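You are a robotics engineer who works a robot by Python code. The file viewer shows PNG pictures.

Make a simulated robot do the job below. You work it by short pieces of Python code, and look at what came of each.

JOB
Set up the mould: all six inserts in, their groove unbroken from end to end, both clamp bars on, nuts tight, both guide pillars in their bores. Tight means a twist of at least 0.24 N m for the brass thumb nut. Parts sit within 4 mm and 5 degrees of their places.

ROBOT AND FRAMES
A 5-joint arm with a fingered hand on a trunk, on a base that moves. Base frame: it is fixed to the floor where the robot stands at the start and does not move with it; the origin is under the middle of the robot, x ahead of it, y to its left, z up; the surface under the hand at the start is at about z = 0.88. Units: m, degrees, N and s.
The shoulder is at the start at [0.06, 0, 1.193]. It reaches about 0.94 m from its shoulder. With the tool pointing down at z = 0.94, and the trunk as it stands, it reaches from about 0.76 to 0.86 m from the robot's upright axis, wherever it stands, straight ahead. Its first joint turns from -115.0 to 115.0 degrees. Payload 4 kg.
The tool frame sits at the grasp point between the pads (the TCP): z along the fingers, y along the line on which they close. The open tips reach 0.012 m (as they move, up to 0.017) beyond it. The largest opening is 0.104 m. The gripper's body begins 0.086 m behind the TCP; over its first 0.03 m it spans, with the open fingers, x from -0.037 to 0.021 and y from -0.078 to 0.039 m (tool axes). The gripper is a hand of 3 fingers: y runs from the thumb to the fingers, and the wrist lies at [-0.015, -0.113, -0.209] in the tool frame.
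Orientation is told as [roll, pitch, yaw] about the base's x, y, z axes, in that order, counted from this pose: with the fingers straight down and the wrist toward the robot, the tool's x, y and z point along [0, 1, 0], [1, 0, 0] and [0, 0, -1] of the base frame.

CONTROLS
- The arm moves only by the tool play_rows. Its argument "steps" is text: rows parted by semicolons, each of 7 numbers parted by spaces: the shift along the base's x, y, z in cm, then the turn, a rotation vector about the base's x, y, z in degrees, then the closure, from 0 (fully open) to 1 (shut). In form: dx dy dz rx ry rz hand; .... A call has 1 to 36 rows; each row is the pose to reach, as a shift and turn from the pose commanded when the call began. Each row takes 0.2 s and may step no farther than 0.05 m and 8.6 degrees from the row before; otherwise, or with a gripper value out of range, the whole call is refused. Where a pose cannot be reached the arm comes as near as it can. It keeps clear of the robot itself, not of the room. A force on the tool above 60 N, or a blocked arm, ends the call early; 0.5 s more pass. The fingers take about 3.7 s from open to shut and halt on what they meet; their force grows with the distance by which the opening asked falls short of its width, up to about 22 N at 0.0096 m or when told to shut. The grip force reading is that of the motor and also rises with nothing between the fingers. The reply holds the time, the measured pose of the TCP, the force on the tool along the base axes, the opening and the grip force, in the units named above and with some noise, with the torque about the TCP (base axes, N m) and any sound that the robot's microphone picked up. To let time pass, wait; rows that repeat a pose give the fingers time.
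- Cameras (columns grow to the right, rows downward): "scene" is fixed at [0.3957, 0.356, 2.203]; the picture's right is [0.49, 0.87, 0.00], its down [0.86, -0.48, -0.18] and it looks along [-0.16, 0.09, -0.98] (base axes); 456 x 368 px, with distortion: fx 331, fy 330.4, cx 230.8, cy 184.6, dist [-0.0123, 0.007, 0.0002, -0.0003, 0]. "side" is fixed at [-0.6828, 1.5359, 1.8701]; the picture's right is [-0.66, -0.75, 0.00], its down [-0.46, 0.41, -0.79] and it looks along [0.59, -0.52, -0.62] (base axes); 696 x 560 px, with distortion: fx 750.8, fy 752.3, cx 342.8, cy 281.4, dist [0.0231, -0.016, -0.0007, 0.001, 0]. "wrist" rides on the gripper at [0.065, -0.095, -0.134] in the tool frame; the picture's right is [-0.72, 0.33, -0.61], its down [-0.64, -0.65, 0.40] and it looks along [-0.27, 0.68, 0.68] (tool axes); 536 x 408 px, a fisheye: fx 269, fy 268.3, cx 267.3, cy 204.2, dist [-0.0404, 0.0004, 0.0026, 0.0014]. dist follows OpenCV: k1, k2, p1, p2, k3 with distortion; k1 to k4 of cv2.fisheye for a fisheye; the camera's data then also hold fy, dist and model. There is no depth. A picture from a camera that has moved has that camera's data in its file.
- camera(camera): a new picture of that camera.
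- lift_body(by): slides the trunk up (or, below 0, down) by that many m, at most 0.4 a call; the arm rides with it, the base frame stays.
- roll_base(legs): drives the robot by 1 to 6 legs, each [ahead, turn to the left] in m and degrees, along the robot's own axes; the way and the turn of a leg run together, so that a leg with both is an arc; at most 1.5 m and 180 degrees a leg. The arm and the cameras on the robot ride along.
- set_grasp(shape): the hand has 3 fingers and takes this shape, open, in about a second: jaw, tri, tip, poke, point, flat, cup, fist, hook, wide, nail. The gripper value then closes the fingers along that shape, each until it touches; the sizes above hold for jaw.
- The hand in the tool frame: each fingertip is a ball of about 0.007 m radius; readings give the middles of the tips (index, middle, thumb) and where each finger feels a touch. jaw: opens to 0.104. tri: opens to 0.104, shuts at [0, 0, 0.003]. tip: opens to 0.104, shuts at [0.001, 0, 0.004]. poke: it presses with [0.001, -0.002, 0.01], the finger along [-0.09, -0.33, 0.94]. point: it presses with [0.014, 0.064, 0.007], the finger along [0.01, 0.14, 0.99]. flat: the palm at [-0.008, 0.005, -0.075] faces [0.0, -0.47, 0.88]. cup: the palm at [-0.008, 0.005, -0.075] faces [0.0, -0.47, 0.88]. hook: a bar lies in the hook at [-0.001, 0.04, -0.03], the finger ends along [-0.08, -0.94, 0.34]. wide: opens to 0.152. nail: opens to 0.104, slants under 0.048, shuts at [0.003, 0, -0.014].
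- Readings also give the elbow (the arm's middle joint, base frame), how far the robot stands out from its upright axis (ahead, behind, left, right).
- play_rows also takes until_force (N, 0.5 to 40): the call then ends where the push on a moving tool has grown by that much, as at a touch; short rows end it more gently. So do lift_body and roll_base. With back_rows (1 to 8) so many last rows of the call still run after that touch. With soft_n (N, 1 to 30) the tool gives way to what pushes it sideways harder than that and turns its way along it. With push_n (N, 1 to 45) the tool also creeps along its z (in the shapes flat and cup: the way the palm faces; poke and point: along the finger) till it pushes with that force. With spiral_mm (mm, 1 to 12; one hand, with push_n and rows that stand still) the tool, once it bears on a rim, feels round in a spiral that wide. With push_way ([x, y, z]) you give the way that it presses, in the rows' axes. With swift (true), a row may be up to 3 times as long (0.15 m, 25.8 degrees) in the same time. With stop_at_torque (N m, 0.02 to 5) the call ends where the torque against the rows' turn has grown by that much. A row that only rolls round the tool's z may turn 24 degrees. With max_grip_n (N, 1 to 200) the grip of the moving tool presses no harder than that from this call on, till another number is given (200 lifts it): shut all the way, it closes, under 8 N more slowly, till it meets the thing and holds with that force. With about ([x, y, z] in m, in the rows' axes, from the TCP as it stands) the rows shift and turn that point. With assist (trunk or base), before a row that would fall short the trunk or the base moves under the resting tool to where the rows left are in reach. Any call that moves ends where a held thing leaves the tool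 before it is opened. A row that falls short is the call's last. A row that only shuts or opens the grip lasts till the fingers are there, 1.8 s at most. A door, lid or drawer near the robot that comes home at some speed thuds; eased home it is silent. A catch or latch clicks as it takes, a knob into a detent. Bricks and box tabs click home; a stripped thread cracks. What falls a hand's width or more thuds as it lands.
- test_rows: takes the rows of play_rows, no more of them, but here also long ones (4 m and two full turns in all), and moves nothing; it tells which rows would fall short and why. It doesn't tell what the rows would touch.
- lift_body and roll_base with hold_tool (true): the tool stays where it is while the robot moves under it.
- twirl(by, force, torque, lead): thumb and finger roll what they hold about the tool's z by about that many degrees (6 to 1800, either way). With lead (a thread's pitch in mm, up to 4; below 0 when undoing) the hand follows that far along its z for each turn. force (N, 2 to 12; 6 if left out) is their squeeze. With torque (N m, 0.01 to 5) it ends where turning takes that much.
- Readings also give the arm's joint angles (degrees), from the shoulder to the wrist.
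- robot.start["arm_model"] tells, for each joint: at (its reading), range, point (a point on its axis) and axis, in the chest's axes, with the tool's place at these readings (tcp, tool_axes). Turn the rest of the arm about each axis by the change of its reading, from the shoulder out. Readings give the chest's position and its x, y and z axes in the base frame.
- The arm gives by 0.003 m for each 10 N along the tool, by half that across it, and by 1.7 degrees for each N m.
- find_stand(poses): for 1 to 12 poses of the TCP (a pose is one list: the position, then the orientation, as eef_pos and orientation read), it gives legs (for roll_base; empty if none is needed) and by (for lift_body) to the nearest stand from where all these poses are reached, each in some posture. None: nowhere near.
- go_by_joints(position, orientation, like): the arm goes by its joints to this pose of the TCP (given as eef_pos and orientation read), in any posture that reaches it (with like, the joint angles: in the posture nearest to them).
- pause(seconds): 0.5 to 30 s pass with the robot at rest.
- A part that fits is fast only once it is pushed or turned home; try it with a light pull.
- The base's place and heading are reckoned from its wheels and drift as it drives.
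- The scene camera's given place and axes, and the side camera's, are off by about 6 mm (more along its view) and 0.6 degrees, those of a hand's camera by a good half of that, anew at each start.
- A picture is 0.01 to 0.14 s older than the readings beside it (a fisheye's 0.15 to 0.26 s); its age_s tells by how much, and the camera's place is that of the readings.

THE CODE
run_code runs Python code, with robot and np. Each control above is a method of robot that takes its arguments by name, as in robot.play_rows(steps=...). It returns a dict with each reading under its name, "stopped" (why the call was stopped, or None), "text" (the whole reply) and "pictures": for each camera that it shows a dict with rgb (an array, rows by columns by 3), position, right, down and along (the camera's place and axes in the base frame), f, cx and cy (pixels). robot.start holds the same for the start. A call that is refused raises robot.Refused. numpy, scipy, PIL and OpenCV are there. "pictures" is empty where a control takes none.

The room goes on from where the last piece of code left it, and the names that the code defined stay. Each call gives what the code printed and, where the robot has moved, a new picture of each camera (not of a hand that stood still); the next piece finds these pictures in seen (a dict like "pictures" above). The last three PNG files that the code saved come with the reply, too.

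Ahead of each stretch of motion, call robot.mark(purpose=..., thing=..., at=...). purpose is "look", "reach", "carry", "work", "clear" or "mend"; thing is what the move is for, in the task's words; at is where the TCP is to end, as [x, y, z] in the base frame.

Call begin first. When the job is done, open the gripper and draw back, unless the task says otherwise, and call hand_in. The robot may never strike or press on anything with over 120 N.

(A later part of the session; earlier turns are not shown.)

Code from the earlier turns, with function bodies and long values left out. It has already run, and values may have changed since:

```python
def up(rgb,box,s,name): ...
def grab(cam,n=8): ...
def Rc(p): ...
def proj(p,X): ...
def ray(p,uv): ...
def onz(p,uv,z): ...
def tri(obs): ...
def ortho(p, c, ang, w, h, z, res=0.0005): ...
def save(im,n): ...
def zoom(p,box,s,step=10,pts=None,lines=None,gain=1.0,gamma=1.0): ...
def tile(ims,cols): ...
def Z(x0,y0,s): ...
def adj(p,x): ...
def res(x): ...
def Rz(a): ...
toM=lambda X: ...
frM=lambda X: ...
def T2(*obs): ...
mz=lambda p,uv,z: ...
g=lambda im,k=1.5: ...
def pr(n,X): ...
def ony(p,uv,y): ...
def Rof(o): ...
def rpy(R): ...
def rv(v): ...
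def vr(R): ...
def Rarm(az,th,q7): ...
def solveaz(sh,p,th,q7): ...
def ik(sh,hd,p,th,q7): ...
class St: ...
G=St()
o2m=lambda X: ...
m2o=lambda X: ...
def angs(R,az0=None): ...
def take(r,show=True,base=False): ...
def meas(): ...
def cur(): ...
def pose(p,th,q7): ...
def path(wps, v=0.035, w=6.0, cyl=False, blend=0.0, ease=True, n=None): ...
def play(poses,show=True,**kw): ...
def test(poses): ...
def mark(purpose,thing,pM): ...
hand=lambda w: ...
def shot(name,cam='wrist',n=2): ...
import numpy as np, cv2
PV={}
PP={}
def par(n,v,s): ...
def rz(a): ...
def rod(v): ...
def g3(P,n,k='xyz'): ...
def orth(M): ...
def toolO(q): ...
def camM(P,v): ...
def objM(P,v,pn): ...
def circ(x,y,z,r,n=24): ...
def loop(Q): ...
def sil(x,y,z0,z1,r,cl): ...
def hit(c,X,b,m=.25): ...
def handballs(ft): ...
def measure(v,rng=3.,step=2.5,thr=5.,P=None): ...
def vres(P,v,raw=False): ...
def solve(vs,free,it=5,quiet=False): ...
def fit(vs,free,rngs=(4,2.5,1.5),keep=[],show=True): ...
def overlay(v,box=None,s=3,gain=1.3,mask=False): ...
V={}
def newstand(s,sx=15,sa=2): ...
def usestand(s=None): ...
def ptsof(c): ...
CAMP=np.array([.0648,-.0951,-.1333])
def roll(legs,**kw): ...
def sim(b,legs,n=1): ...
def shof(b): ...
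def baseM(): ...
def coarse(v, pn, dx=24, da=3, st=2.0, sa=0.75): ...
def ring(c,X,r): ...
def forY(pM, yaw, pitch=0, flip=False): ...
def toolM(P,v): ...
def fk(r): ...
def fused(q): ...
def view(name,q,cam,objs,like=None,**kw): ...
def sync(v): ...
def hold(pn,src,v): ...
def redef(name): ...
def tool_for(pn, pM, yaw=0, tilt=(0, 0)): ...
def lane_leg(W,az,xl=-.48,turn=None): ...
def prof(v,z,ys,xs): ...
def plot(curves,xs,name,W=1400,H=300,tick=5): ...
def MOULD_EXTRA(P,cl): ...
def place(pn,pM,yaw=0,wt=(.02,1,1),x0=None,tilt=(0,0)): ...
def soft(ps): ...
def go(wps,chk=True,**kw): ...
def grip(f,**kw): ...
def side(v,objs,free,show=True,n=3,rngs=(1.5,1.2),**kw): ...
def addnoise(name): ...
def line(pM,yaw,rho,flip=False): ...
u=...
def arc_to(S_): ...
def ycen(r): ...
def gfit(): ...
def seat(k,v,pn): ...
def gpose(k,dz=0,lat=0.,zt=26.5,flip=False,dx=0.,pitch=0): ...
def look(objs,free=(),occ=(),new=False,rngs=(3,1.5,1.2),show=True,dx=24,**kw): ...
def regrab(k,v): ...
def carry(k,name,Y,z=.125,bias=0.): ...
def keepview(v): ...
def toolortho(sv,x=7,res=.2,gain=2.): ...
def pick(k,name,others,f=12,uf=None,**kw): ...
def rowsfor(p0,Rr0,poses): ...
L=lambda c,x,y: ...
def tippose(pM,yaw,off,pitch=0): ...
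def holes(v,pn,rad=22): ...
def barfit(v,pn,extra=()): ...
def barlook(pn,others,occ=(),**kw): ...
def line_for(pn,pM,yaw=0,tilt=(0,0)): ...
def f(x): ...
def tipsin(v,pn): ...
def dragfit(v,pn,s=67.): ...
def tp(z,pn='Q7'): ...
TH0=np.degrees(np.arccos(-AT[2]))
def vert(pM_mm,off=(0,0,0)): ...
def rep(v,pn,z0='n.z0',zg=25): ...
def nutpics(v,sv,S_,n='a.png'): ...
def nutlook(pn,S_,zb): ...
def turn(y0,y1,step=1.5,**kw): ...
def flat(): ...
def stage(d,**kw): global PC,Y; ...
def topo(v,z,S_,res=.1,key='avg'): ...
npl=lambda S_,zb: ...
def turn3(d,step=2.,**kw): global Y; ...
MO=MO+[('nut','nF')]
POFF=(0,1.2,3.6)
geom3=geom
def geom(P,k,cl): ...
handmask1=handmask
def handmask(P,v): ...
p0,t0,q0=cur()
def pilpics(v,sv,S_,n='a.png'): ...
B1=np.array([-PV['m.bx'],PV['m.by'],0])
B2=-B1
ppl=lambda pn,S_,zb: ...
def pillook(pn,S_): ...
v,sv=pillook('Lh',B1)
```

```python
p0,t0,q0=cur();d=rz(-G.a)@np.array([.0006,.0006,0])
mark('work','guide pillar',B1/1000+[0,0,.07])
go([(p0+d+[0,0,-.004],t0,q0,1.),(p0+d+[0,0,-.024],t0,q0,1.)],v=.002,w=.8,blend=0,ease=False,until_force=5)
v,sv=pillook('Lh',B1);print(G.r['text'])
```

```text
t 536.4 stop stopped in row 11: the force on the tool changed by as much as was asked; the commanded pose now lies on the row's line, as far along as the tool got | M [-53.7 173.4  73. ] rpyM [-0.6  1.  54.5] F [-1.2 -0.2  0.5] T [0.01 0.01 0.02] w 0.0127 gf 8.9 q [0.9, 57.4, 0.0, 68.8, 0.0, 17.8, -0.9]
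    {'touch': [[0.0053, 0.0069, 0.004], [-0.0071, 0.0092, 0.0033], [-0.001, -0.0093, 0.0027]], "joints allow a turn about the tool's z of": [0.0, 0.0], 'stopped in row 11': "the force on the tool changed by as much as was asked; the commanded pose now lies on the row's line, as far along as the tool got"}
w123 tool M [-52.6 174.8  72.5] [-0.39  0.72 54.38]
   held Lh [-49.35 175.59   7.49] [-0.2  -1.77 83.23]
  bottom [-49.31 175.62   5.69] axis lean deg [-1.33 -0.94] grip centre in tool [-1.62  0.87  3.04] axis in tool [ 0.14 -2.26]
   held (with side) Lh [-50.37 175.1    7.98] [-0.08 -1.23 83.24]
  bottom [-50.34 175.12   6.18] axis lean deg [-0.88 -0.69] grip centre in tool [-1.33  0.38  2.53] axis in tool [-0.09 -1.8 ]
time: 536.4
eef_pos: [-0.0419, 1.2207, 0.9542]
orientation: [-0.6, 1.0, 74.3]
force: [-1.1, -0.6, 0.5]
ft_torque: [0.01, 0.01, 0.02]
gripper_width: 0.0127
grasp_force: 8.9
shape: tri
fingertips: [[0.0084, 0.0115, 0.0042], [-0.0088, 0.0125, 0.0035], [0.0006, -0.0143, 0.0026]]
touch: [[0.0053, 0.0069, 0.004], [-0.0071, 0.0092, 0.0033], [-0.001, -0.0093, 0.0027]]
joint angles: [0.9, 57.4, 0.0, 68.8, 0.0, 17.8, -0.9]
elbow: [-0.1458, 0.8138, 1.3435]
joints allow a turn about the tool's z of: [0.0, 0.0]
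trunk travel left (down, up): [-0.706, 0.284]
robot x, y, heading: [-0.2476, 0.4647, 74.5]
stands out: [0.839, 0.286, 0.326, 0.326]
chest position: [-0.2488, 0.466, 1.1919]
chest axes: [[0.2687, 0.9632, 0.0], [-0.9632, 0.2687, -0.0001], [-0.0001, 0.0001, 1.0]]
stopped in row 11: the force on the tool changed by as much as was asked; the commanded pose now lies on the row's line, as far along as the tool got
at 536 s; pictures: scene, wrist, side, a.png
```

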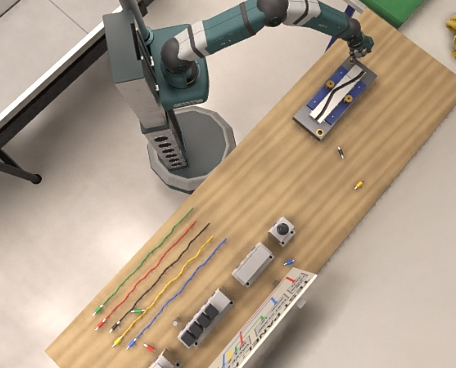

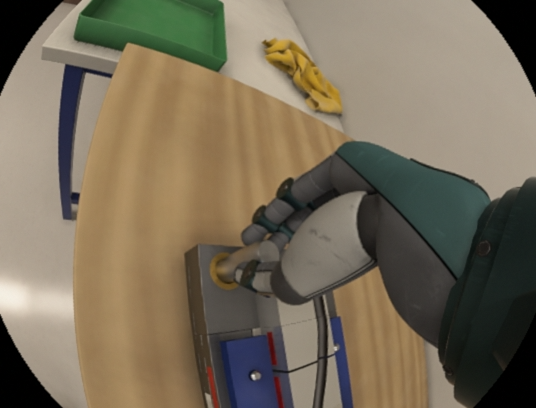

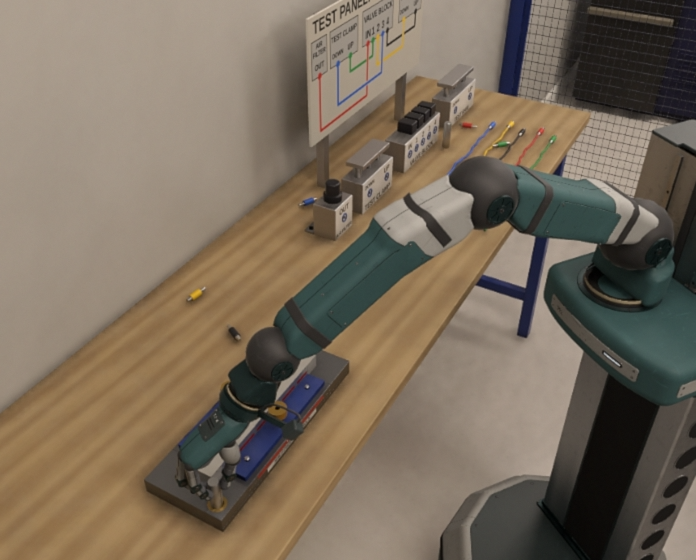

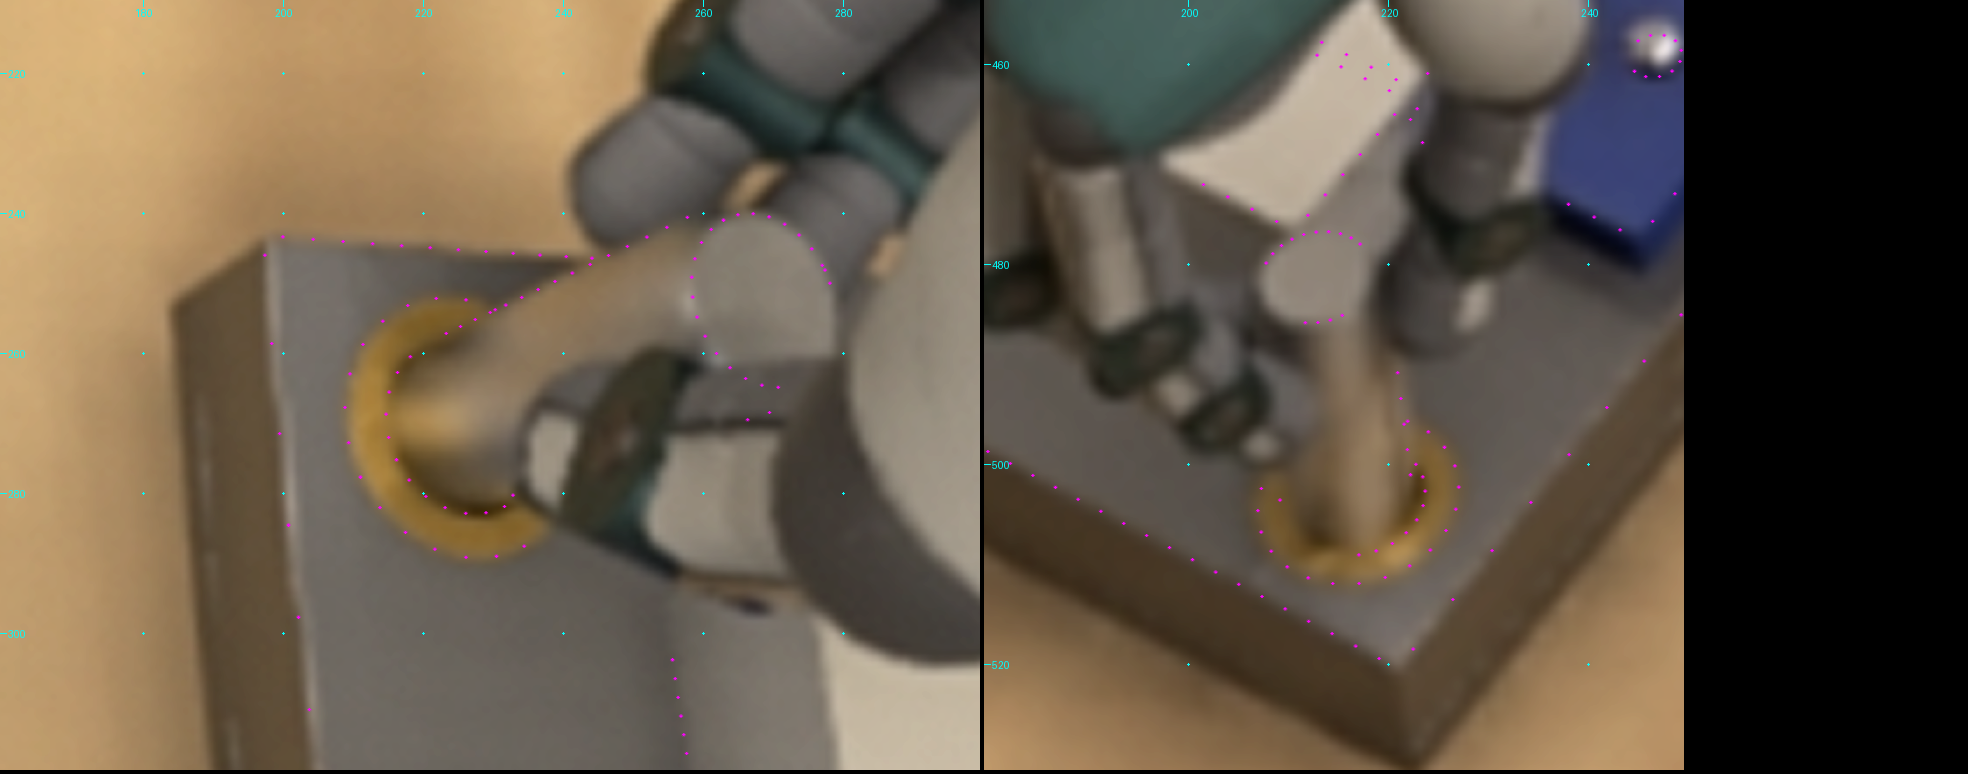

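```python
ims=[];ims2=[]
for k in('w63','w49','w120'):
    c=camM(PV,V[k]);q=proj(c,B1+[0,0,28]).astype(int);box=(q[0]-22,q[1]-22,q[0]+22,q[1]+22);im=zoom(V[k]['pic'],box,14,step=0,gain=2.5,gamma=.8);ims2.append(im.copy())
    a=np.linspace(0,2*np.pi,60)
    for z,col in((12,(255,0,0)),(6,(0,255,0)),(0,(0,128,255))):
        for x,y in (proj(c,B1+np.stack([10.1*np.cos(a),10.1*np.sin(a),z+0*a],1))-box[:2]+.5)*14-.5: cv2.circle(im,(int(x),int(y)),2,col,-1)
    ims.append(im)
save(tile(ims2+ims,3),'a.png')
```

```text
at 536 s; pictures: a.png
```

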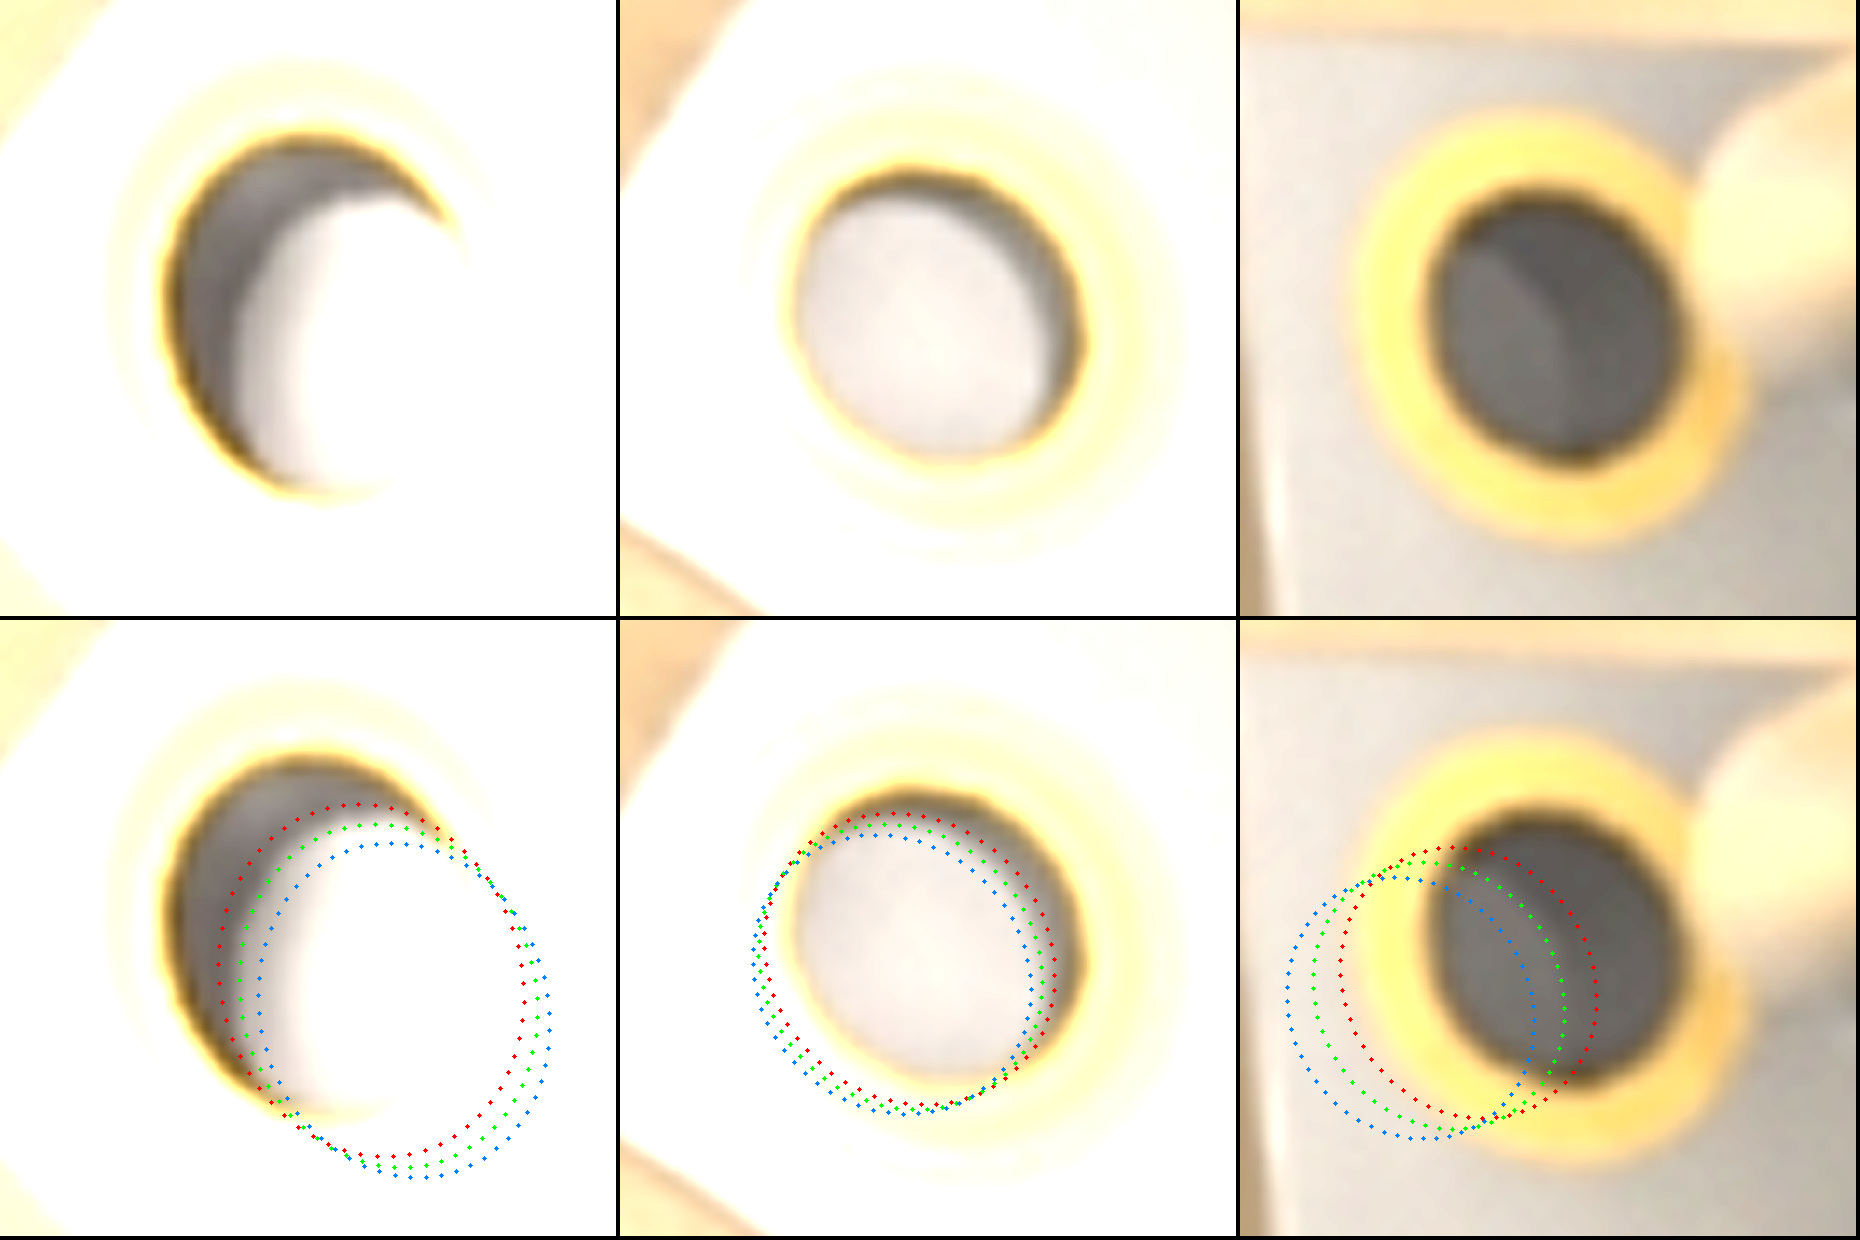

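```python
mark('clear','guide pillar',B1/1000+[0,0,.14])
play([(*G.cmd,hand(.028))])
for c_,e_,s_ in zip('xyzuv',(*B1[:2],7.8,0,0),(.3,.3,3,1,1)): par('pL.'+c_,e_,s_)
v=look([('pillar','pL')]+MO,['pL.*'],pinch=True,show=False);sv=side(v,[('pillar','pL')]+MO,['pL.*'],show=False);rep(v,'pL','p.z0',62)
MO=MO+[('pillar','pL')]
b=baseM();legs=[[.03,-55],[.165,0]];e=sim(b,legs)[-1];S_=shof(e);print(b,e,S_)
for nm,P_ in dict(pil2=g3(PV,'pil2'),b2=B2).items():
    d=np.array(P_[:2])/1000-S_;print(nm,round(np.hypot(*d),3),round(np.degrees(np.arctan2(d[1],d[0])),1))
pf=np.r_[S_+.52*u(-58),.14];rel=rz(-e[2])@(pf-np.r_[e[:2],0]);p1=rz(b[2])@rel+np.r_[b[:2],0];print(p1,pf)
p0,t0,q0=cur()
mark('reach','second guide pillar',g3(PV,'pil2')/1000+[0,0,.067])
go([(p0+[0,0,.067],TH0,0,G.h),(m2o(p1),TH0,0,G.h)],v=.04,w=5,blend=.03)
roll(legs)
v=look([('pillar','pil2')],[],new=True,dx=12,da=0);save(overlay(v,s=2.4),'a.png')
```

```text
t 537.5 stop None | M [-53.5 173.1  72.8] rpyM [-0.6  1.  54.5] F [-0.5 -0.4  0.1] T [ 0.02 -0.02  0.  ] w 0.0285 gf 0.1 q [0.9, 57.4, 0.0, 68.8, 0.0, 17.8, -1.0]
    {'mean force': [0.04, -0.13, 0.14], "joints allow a turn about the tool's z of": [0.0, 0.0]}
    meas-cmd mm [-0.2 -1.9  0.3] deg [-0.32 -0.11  0.11]
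w124 tool M [-52.  174.1  72.1] [-0.47  0.69 54.36]
  bottom [-51.94 173.83   5.89] axis lean deg [0.6  0.07] grip centre in tool [-0.79  0.29  2.41] axis in tool [-0.94 -0.3 ]
[-0.5041 -0.4665 54.601 ] [-0.3134 -0.4545 -0.399 ] [-0.2534 -0.4549]
pil2 0.748 -59.7
b2 0.415 42.6
[ 0.0499 -0.4448  0.14  ] [ 0.0221 -0.8959  0.14  ]
t 542.2 stop None | M [  49.  -443.2  138.6] rpyM [-0.1  0.1 -4.4] F [ 0.  -0.9 -0.7] T [-0.03 -0.02 -0.04] w 0.0282 gf 0.0 q [59.1, 22.5, 0.0, 120.8, 0.0, -0.2, -0.3]
    {"joints allow a turn about the tool's z of": [0.0, 0.0]}
    meas-cmd mm [-1.4  1.2 -1.4] deg [-0.12  0.07  0.21]
t 546.5 stop None | M [  24.2 -887.5  139.3] rpyM [ -0.1   0.2 -58.4] F [ 0.4 -0.8  0.5] T [-0.01  0.   -0.02] w 0.0282 gf 0.0 q [59.1, 22.5, 0.0, 120.8, 0.0, -0.2, -0.2]
    base M [-0.318 -0.452  0.419] shoulder M [-0.258 -0.452  0.312]
coarse sw125 [  0.34 -12.    -8.     2.25]
sw125.x=20.63(6.58) sw125.y=-887.65(3.58) sw125.a=-20.05(1.75) sw125.z=-0.03(0.30) v_w125.x=-0.01(0.90) v_w125.y=-0.00(0.90) v_w125.z=-0.31(0.76) v_w125.u=0.00(0.13) v_w125.v=0.05(0.12) v_w125.w=-0.00(0.13)
   w125 67 med 0.21;
w125 tool M [  20.9 -888.2  139.3] [ -0.16   0.11 -58.71]
at 546 s; pictures: scene, wrist, side, a.png
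```

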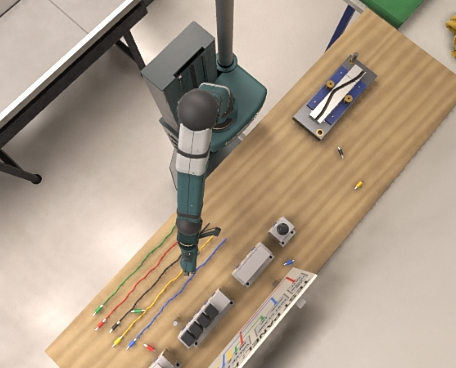

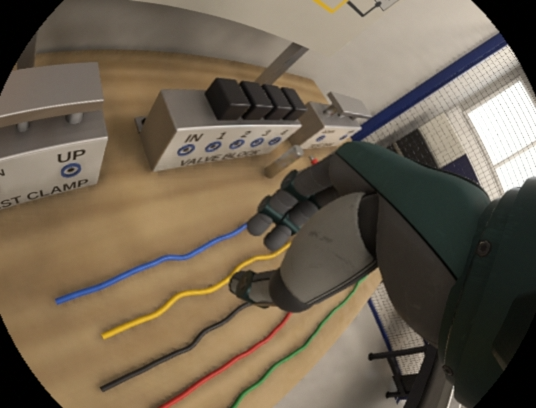

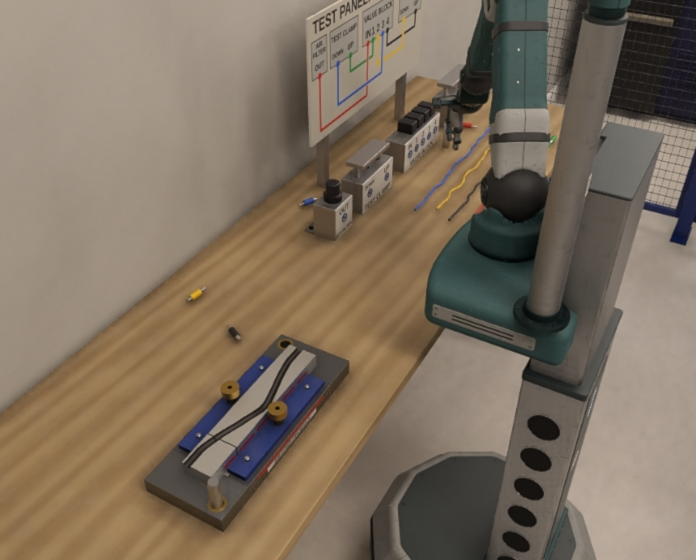

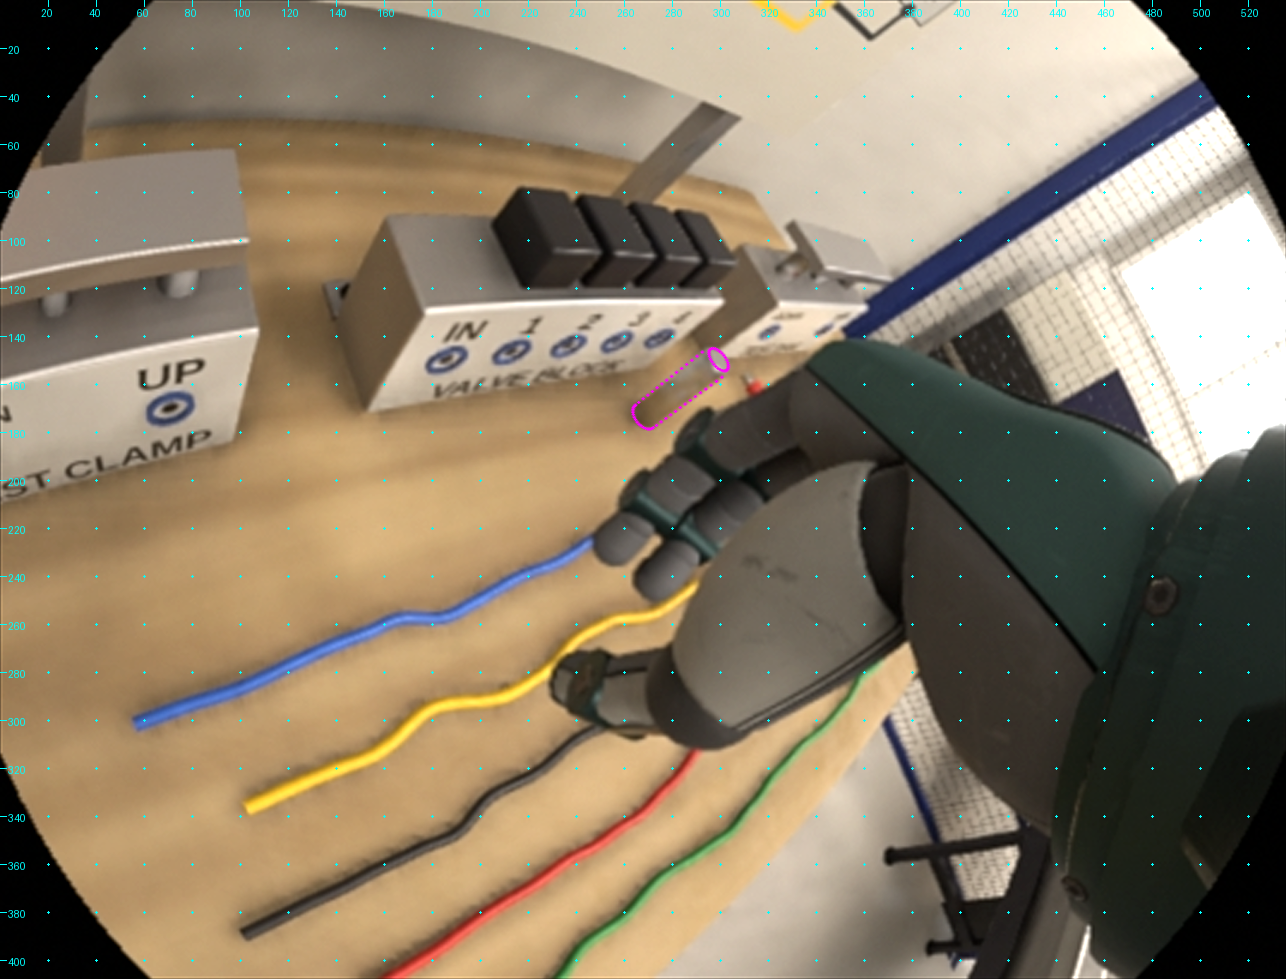

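```python
c1,c2=camM(PV,v),camM(PV,V['w104'])
def tri2(cs,us):
    A=np.zeros((3,3));b_=np.zeros(3)
    for c,q in zip(cs,us):
        d=onz(c,q,c['position'][2]-100)-c['position'];d/=np.linalg.norm(d);M_=np.eye(3)-np.outer(d,d);A+=M_;b_+=M_@c['position']
    return np.linalg.solve(A,b_)
c3=camM(PV,V['w70'])
print('TL',tri2([c1,c2,c3],[(177,129),(228,65),(250,65)]))
print('TR',tri2([c1,c2],[(301,124.5),(351,111)]),onz(c1,(301,124.5),83),onz(c2,(351,111),83))
print('sol1 top front left',tri2([c1,c2,c3],[(232,106),(277,56),(293.5,96)]),'base',onz(c1,(222,119),83),onz(c1,(297,120),83))
print('sol4',tri2([c1,c2],[(306,107.5),(358,92)]),'ram',onz(c1,(324,127),83))
for yaw in(-60,-68,-74):
    g_=tippose(g3(PV,'pil2')+[0,0,63],yaw,np.array(POFF));p,R=pose(*g_);R=rz(G.a)@R;p=o2m(p)*1000
    Bs=handballs(G.r['fingertips']);X=np.array([[*(p+R@x),r_] for x,r_ in Bs])
    print(yaw,np.round(rpy(R),1),'max X below 95:',round((X[:,0]+X[:,3])[X[:,2]<95].max(),1),'below 135:',round((X[:,0]+X[:,3])[X[:,2]<135].max(),1),'cam',np.round(p+R@CAMP*1000),ik(G.sh,G.hd,*g_))
```

```text
TL [ 161.0532 -910.7055   82.047 ]
TR [  164.6736 -1133.269     79.9269] [  162.5108 -1127.343     83.    ] [  159.7579 -1124.2623    83.    ]
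sol1 top front left [ 189.0222 -985.7753   87.6629] base [ 171.2042 -973.6647   83.    ] [  171.1448 -1123.6048    83.    ]
sol4 [  176.6026 -1121.6373   108.9067] ram [  158.7302 -1198.3423    83.    ]
-60 [ -0.4   0.  -60. ] max X below 95: 161.3 below 135: 164.0 cam [ 133. -985.  199.] [60.6918 63.1741 58.8305 20.9937 -0.6427]
-68 [  5.3   0.  -68. ] max X below 95: 154.6 below 135: 156.0 cam [ 136. -992.  205.] [61.1352 62.6684 60.2792 19.7233  8.8319]
-74 [  9.8   0.  -74. ] max X below 95: 149.0 below 135: 149.2 cam [ 137. -997.  209.] [61.4439 61.9941 62.2405 17.6686 16.0225]
at 546 s; pictures: none, as the robot has not moved
```

```python
tp=lambda z,dx=0:tippose(g3(PV,'pil2')+[dx,0,z],-72,np.array([-.6,1.2,3.6]))
go([(*tp(122,-6),hand(.030)),(*tp(95,-2),hand(.030))],v=.03,w=3,blend=.02)
v=look([('pillar','pil2')],[],rngs=(8,5,3,1.5,1.2),pinch=True);tipsin(v,'pil2');rep(v,'pil2','p.z0',63);save(overlay(v,s=2.4),'a.png')
```

```text
t 549.2 stop None | M [  122.1 -1098.8    99.9] rpyM [  8.3   0.1 -72.2] F [-0.6 -0.4 -0.4] T [0.01 0.01 0.01] w 0.0292 gf 0.2 q [61.4, 58.6, 0.0, 62.5, 0.0, 21.1, 13.7]
    {"joints allow a turn about the tool's z of": [0.0, 0.0]}
    meas-cmd mm [-0.1  0.8  1.2] deg [ 0.12  0.   -0.15]
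v_w126.x=-0.22(0.15) v_w126.y=0.02(0.64) v_w126.z=-0.68(0.98) v_w126.u=0.03(0.13) v_w126.v=0.02(0.12) v_w126.w=0.00(0.13)
   w126 40 med 0.27;
w126 tool M [  122.7 -1098.9    99.5] [  8.34   0.06 -72.14]
tool [  122.75 -1098.86    99.49] [  8.34   0.06 -72.14] tips in pil2 [[12.6, -15.3, 96.7], [-2.7, -22.0, 94.4], [-8.1, 23.7, 96.4]]
  bottom [  124.21 -1100.8     -1.8 ] axis lean deg [0. 0.] grip centre in tool [-4.5   2.34 36.22] axis in tool [ 8.31 -0.06]
at 549 s; pictures: scene, wrist, side, a.png
```

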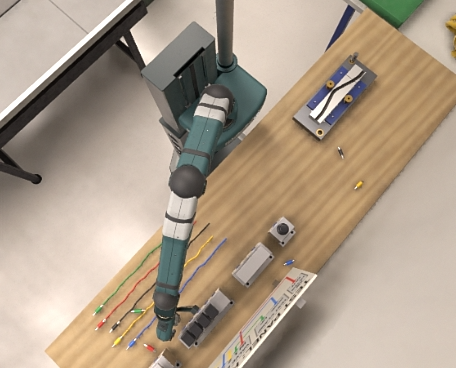

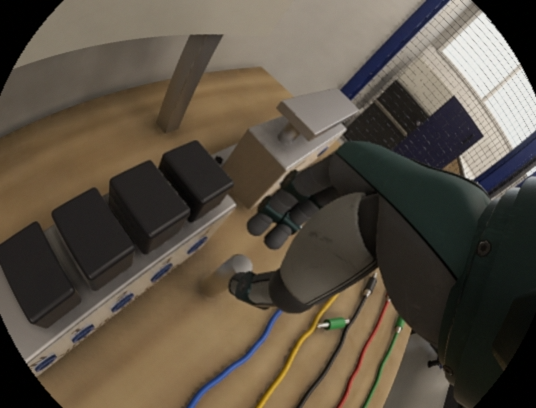

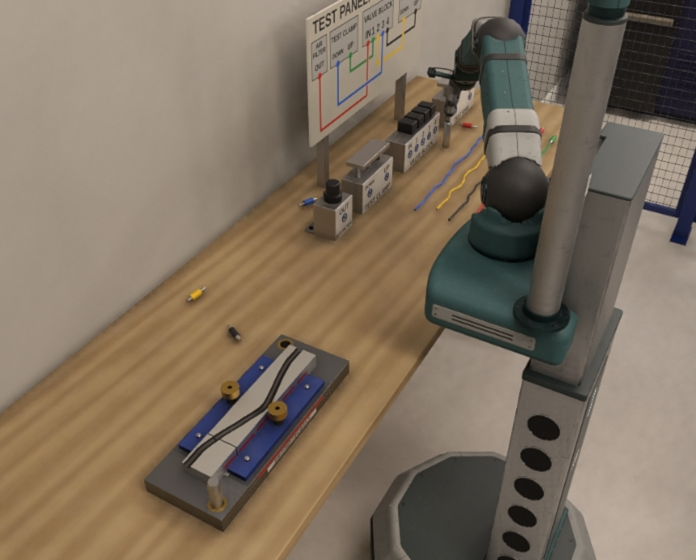

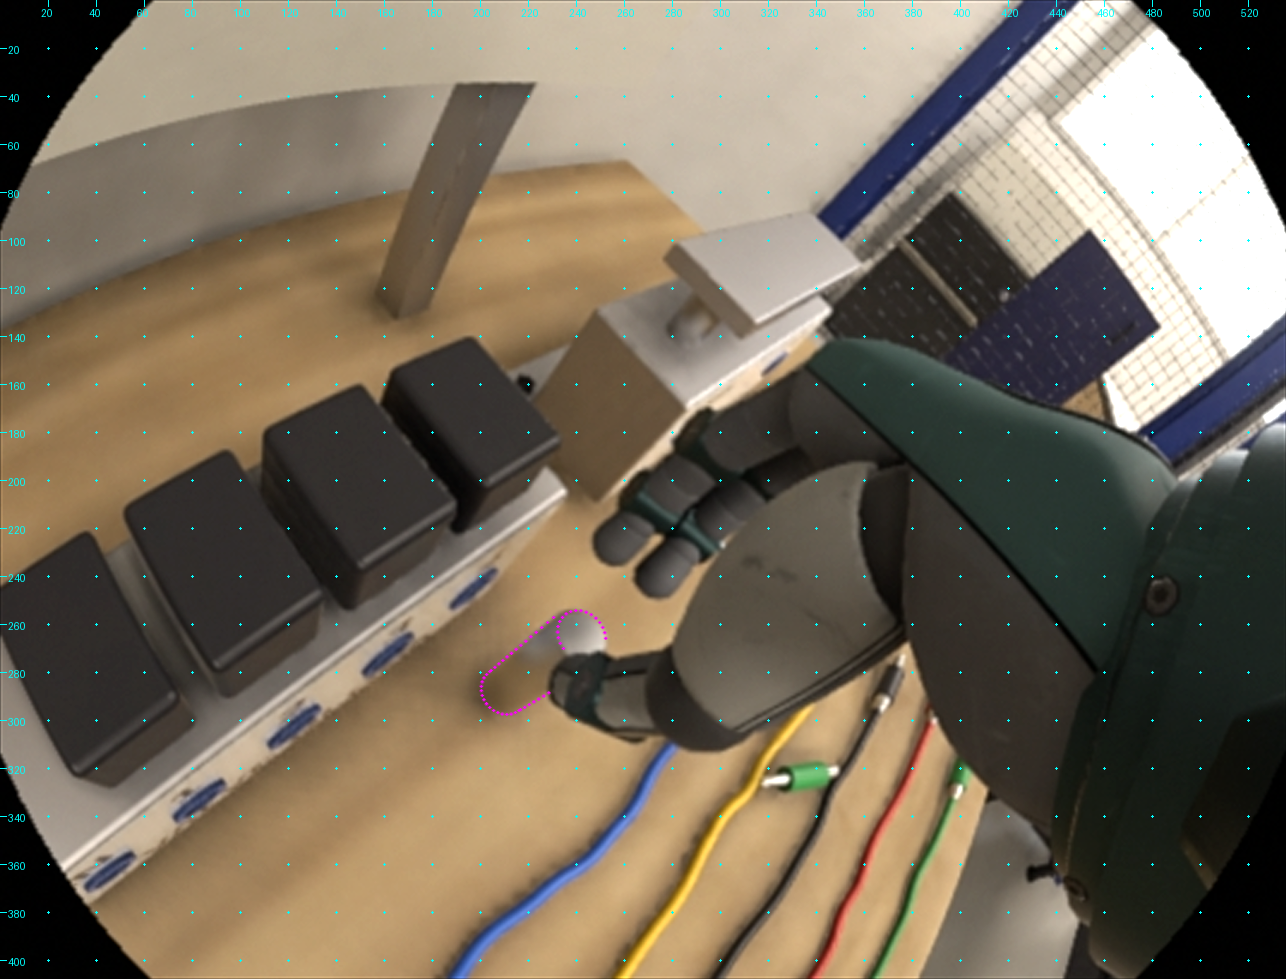

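```python
r=go([(*tp(61.5),hand(.027))],v=.005,w=3,ease=False,until_force=3)
v=look([('pillar','pil2')],[],rngs=(5,3,1.5,1.2),pinch=True);tipsin(v,'pil2');rep(v,'pil2','p.z0',62);save(overlay(v,(170,170,330,330),6),'a.png')
```

```text
t 550.9 stop None | M [  122.8 -1099.2    65. ] rpyM [  8.3   0.1 -72.2] F [ 0.2 -0.2  0.3] T [ 0.   -0.02 -0.03] w 0.0276 gf 0.0 q [61.4, 62.2, 0.0, 61.8, 0.0, 18.2, 13.7]
    {"joints allow a turn about the tool's z of": [0.0, 0.0]}
    meas-cmd mm [-1.2  0.  -0.2] deg [ 0.07  0.08 -0.15]
v_w127.x=0.03(0.09) v_w127.y=-0.92(0.52) v_w127.z=1.49(0.67) v_w127.u=0.04(0.12) v_w127.v=0.03(0.11) v_w127.w=-0.00(0.13)
   w127 51 med 0.17;
w127 tool M [  123.  -1100.5    66.4] [  8.35   0.06 -72.11]
tool [  123.05 -1100.51    66.35] [  8.35   0.06 -72.11] tips in pil2 [[13.3, -16.4, 63.2], [-3.2, -21.4, 61.2], [-7.7, 21.3, 63.9]]
  bottom [  124.21 -1100.8     -1.8 ] axis lean deg [0. 0.] grip centre in tool [0.37 0.64 4.45] axis in tool [ 8.32 -0.06]
at 551 s; pictures: scene, wrist, side, a.png
```

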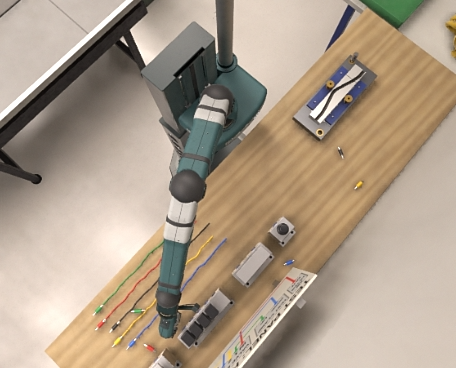

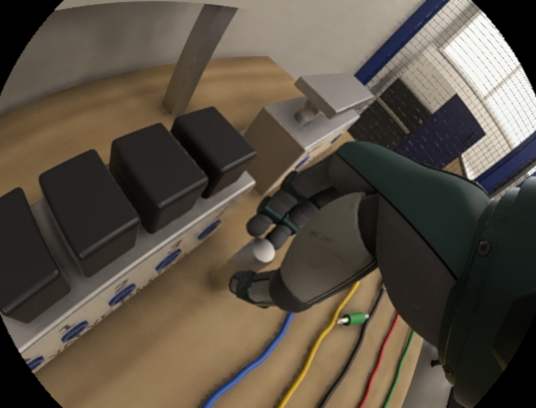

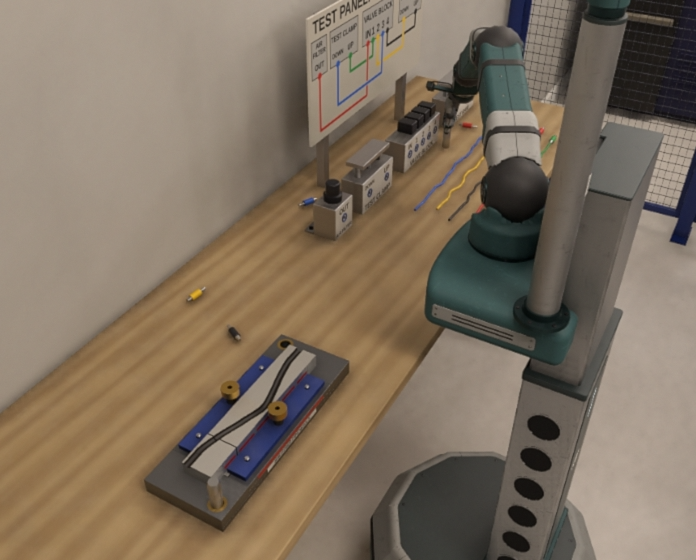

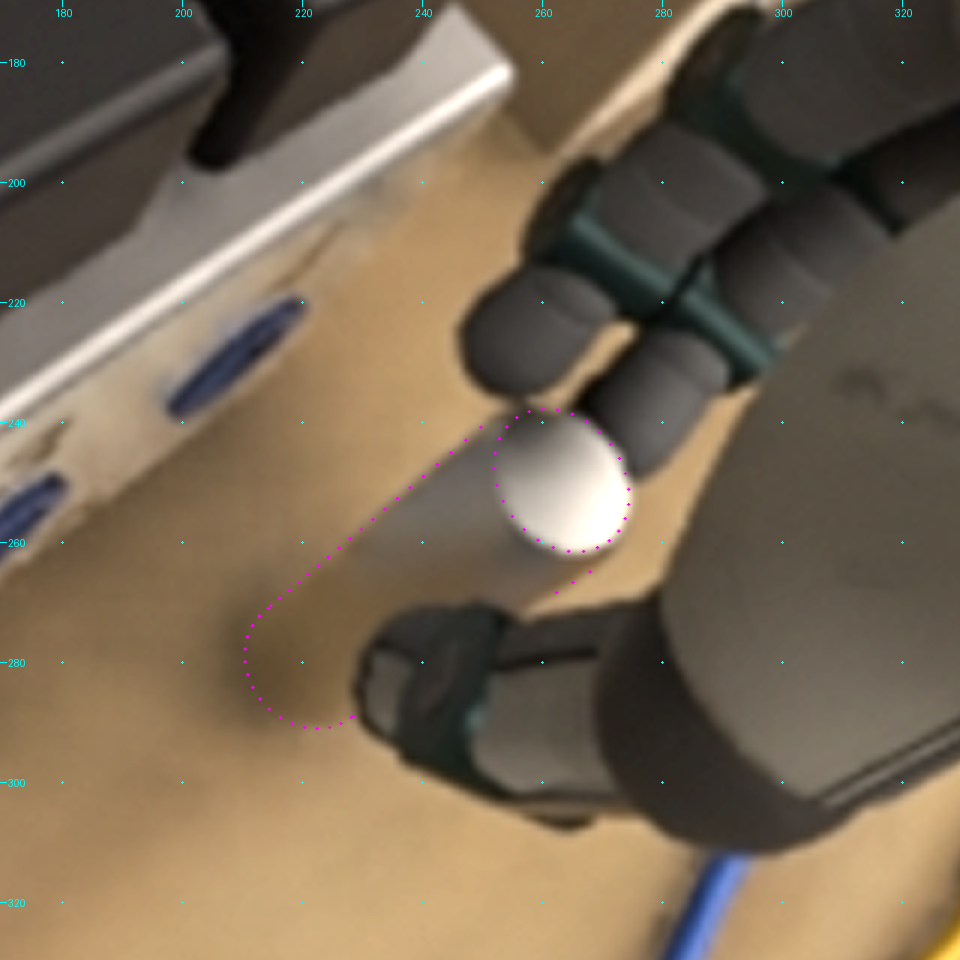

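```python
play([(*G.cmd,1.)],max_grip_n=9);print(G.r['fingertips'])
for c_,e_,s_ in zip('xyzuv',(*g3(PV,'pil2'),0,0),(.7,.7,.2,1,1)): par('L2.'+c_,e_,s_)
v=look([('pillar','L2')],['L2.*'],pinch=True);rep(v,'L2','p.z0',62);hold('Kh','L2',v);PV.pop('Kh.a');PP.pop('Kh.a')
assert all(G.r['touch'])
mark('carry','second guide pillar',B2/1000+[0,0,.073])
p0,t0,q0=cur();S_=o2m(G.sh)[:2];pm=o2m(p0)
wp=[pm+[-.002,0,.025],pm+[-.035,.035,.075],np.r_[S_+.46*u(-53),.17],np.r_[S_+.385*u(-22),.175],B2/1000+[0,0,.17],B2/1000+[0,0,.125]]
ps=path([(m2o(x),t0,q0,1.) for x in wp],v=.038,w=6,cyl=True,blend=.04);print(len(ps));print(np.round([o2m(x[0]) for x in ps[::3]],3).tolist())
k_=len(ps)
if k_>35: ps=path([(m2o(x),t0,q0,1.) for x in wp],v=.038,w=6,cyl=True,blend=.04,n=35)
if test(ps):
    play(soft(ps))
    v=look([('pillar','Kh')]+MO,['Kh.*'],new=True,dx=20,da=1.5,pinch=True);rep(v,'Kh','p.z0',62);sv=side(v,[('pillar','Kh')]+MO,['Kh.*']);rep(v,'Kh','p.z0',62);pilpics(v,sv,B2)
```

```text
t 552.4 stop None | M [  122.7 -1099.4    65.2] rpyM [  8.3  -0.  -72.2] F [-0.8 -0.5  0.9] T [-0.03 -0.02 -0.01] w 0.0113 gf 7.6 q [61.4, 62.2, 0.0, 61.8, 0.0, 18.2, 13.7]
    {'mean force': [0.25, -0.23, 0.08], 'touch': [[0.0067, 0.0085, 0.004], [-0.0057, 0.0082, 0.0047], [0.0016, -0.0101, 0.0033]], "joints allow a turn about the tool's z of": [0.0, 0.0]}
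    meas-cmd mm [-0.7  0.9 -1.2] deg [-0.08 -0.   -0.04]
[[0.0088, 0.0115, 0.004], [-0.0091, 0.0119, 0.0047], [0.0007, -0.0161, 0.0033]]
L2.x=124.31(0.64) L2.y=-1100.88(0.65) L2.z=0.05(0.20) L2.u=-1.43(0.51) L2.v=-0.40(0.31) v_w128.x=-0.37(0.69) v_w128.y=-0.48(0.87) v_w128.z=-1.55(0.83) v_w128.u=0.03(0.13) v_w128.v=0.01(0.13) v_w128.w=0.00(0.13)
   w128 43 med 0.23;
w128 tool M [  122.6 -1100.1    63.5] [  8.36   0.   -72.11]
  bottom [  124.33 -1100.93    -1.75] axis lean deg [-0.4   1.43] grip centre in tool [ 1.28 -0.35  1.63] axis in tool [ 8.39 -1.48]
30
[[0.122, -1.1, 0.076], [0.084, -1.04, 0.141], [0.057, -0.931, 0.155], [0.027, -0.823, 0.169], [0.071, -0.719, 0.172], [0.098, -0.609, 0.175], [0.13, -0.499, 0.174], [0.136, -0.386, 0.173], [0.11, -0.276, 0.171], [0.056, -0.179, 0.161]]
30 rows: every row is in reach
t 559.0 stop None | M [  50.8 -172.7  126.2] rpyM [ 8.2  0.1 27.9] F [-0.7 -0.6 -2. ] T [-0.01 -0.01  0.01] w 0.012 gf 9.6 q [-38.4, 12.4, 0.0, 142.0, 0.0, -12.1, 13.5]
    {'touch': [[0.0063, 0.0087, 0.0039], [-0.0067, 0.0082, 0.006], [0.001, -0.009, 0.0023]], "joints allow a turn about the tool's z of": [0.0, 0.0]}
    meas-cmd mm [-1.4  0.6  1.2] deg [-0.18 -0.05  0.39]
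coarse sw129 [ 0.54  0.   -2.    0.  ]
Kh.x=2.67(0.18) Kh.y=2.52(0.48) Kh.z=-63.60(1.11) Kh.u=1.80(0.36) Kh.v=-1.06(0.22) sw129.x=52.00(0.90) sw129.y=-175.60(0.90) sw129.a=-19.92(0.13) sw129.z=-0.04(0.28) v_w129.x=0.00(0.90) v_w129.y=-0.01(0.90) v_w129.z=-0.36(0.31) v_w129.u=0.02(0.03) v_w129.v=-0.09(0.06) v_w129.w=0.00(0.13)
   w129 1210 med 0.2;
w129 tool M [  51.5 -174.7  126.3] [ 8.18 -0.08 28.03]
   held Kh [  50.19 -171.94   62.71] [  1.32  -0.75 100.15]
  bottom [  50.18 -171.9    60.91] axis lean deg [ 0.47 -1.25] grip centre in tool [ 1.37 -0.03  1.87] axis in tool [ 6.84 -0.09]
Kh.x=2.59(0.18) Kh.y=1.79(0.21) Kh.z=-65.12(0.40) Kh.u=2.13(0.24) Kh.v=-0.97(0.23) v_w129.x=0.01(0.10) v_w129.y=0.00(0.06) v_w129.z=-0.37(0.14) v_w129.u=0.01(0.03) v_w129.v=-0.09(0.06) v_w129.w=0.00(0.02)
   w129 1211 med 0.2;   sdw129 968 med 0.2;
   held (with side) Kh [  50.98 -171.87   61.2 ] [  1.49  -0.39 100.15]
  bottom [  50.95 -171.83   59.4 ] axis lean deg [ 0.79 -1.1 ] grip centre in tool [0.83 1.05 3.3 ] axis in tool [6.82 0.25]
at 559 s; pictures: scene, wrist, side, a.png
```

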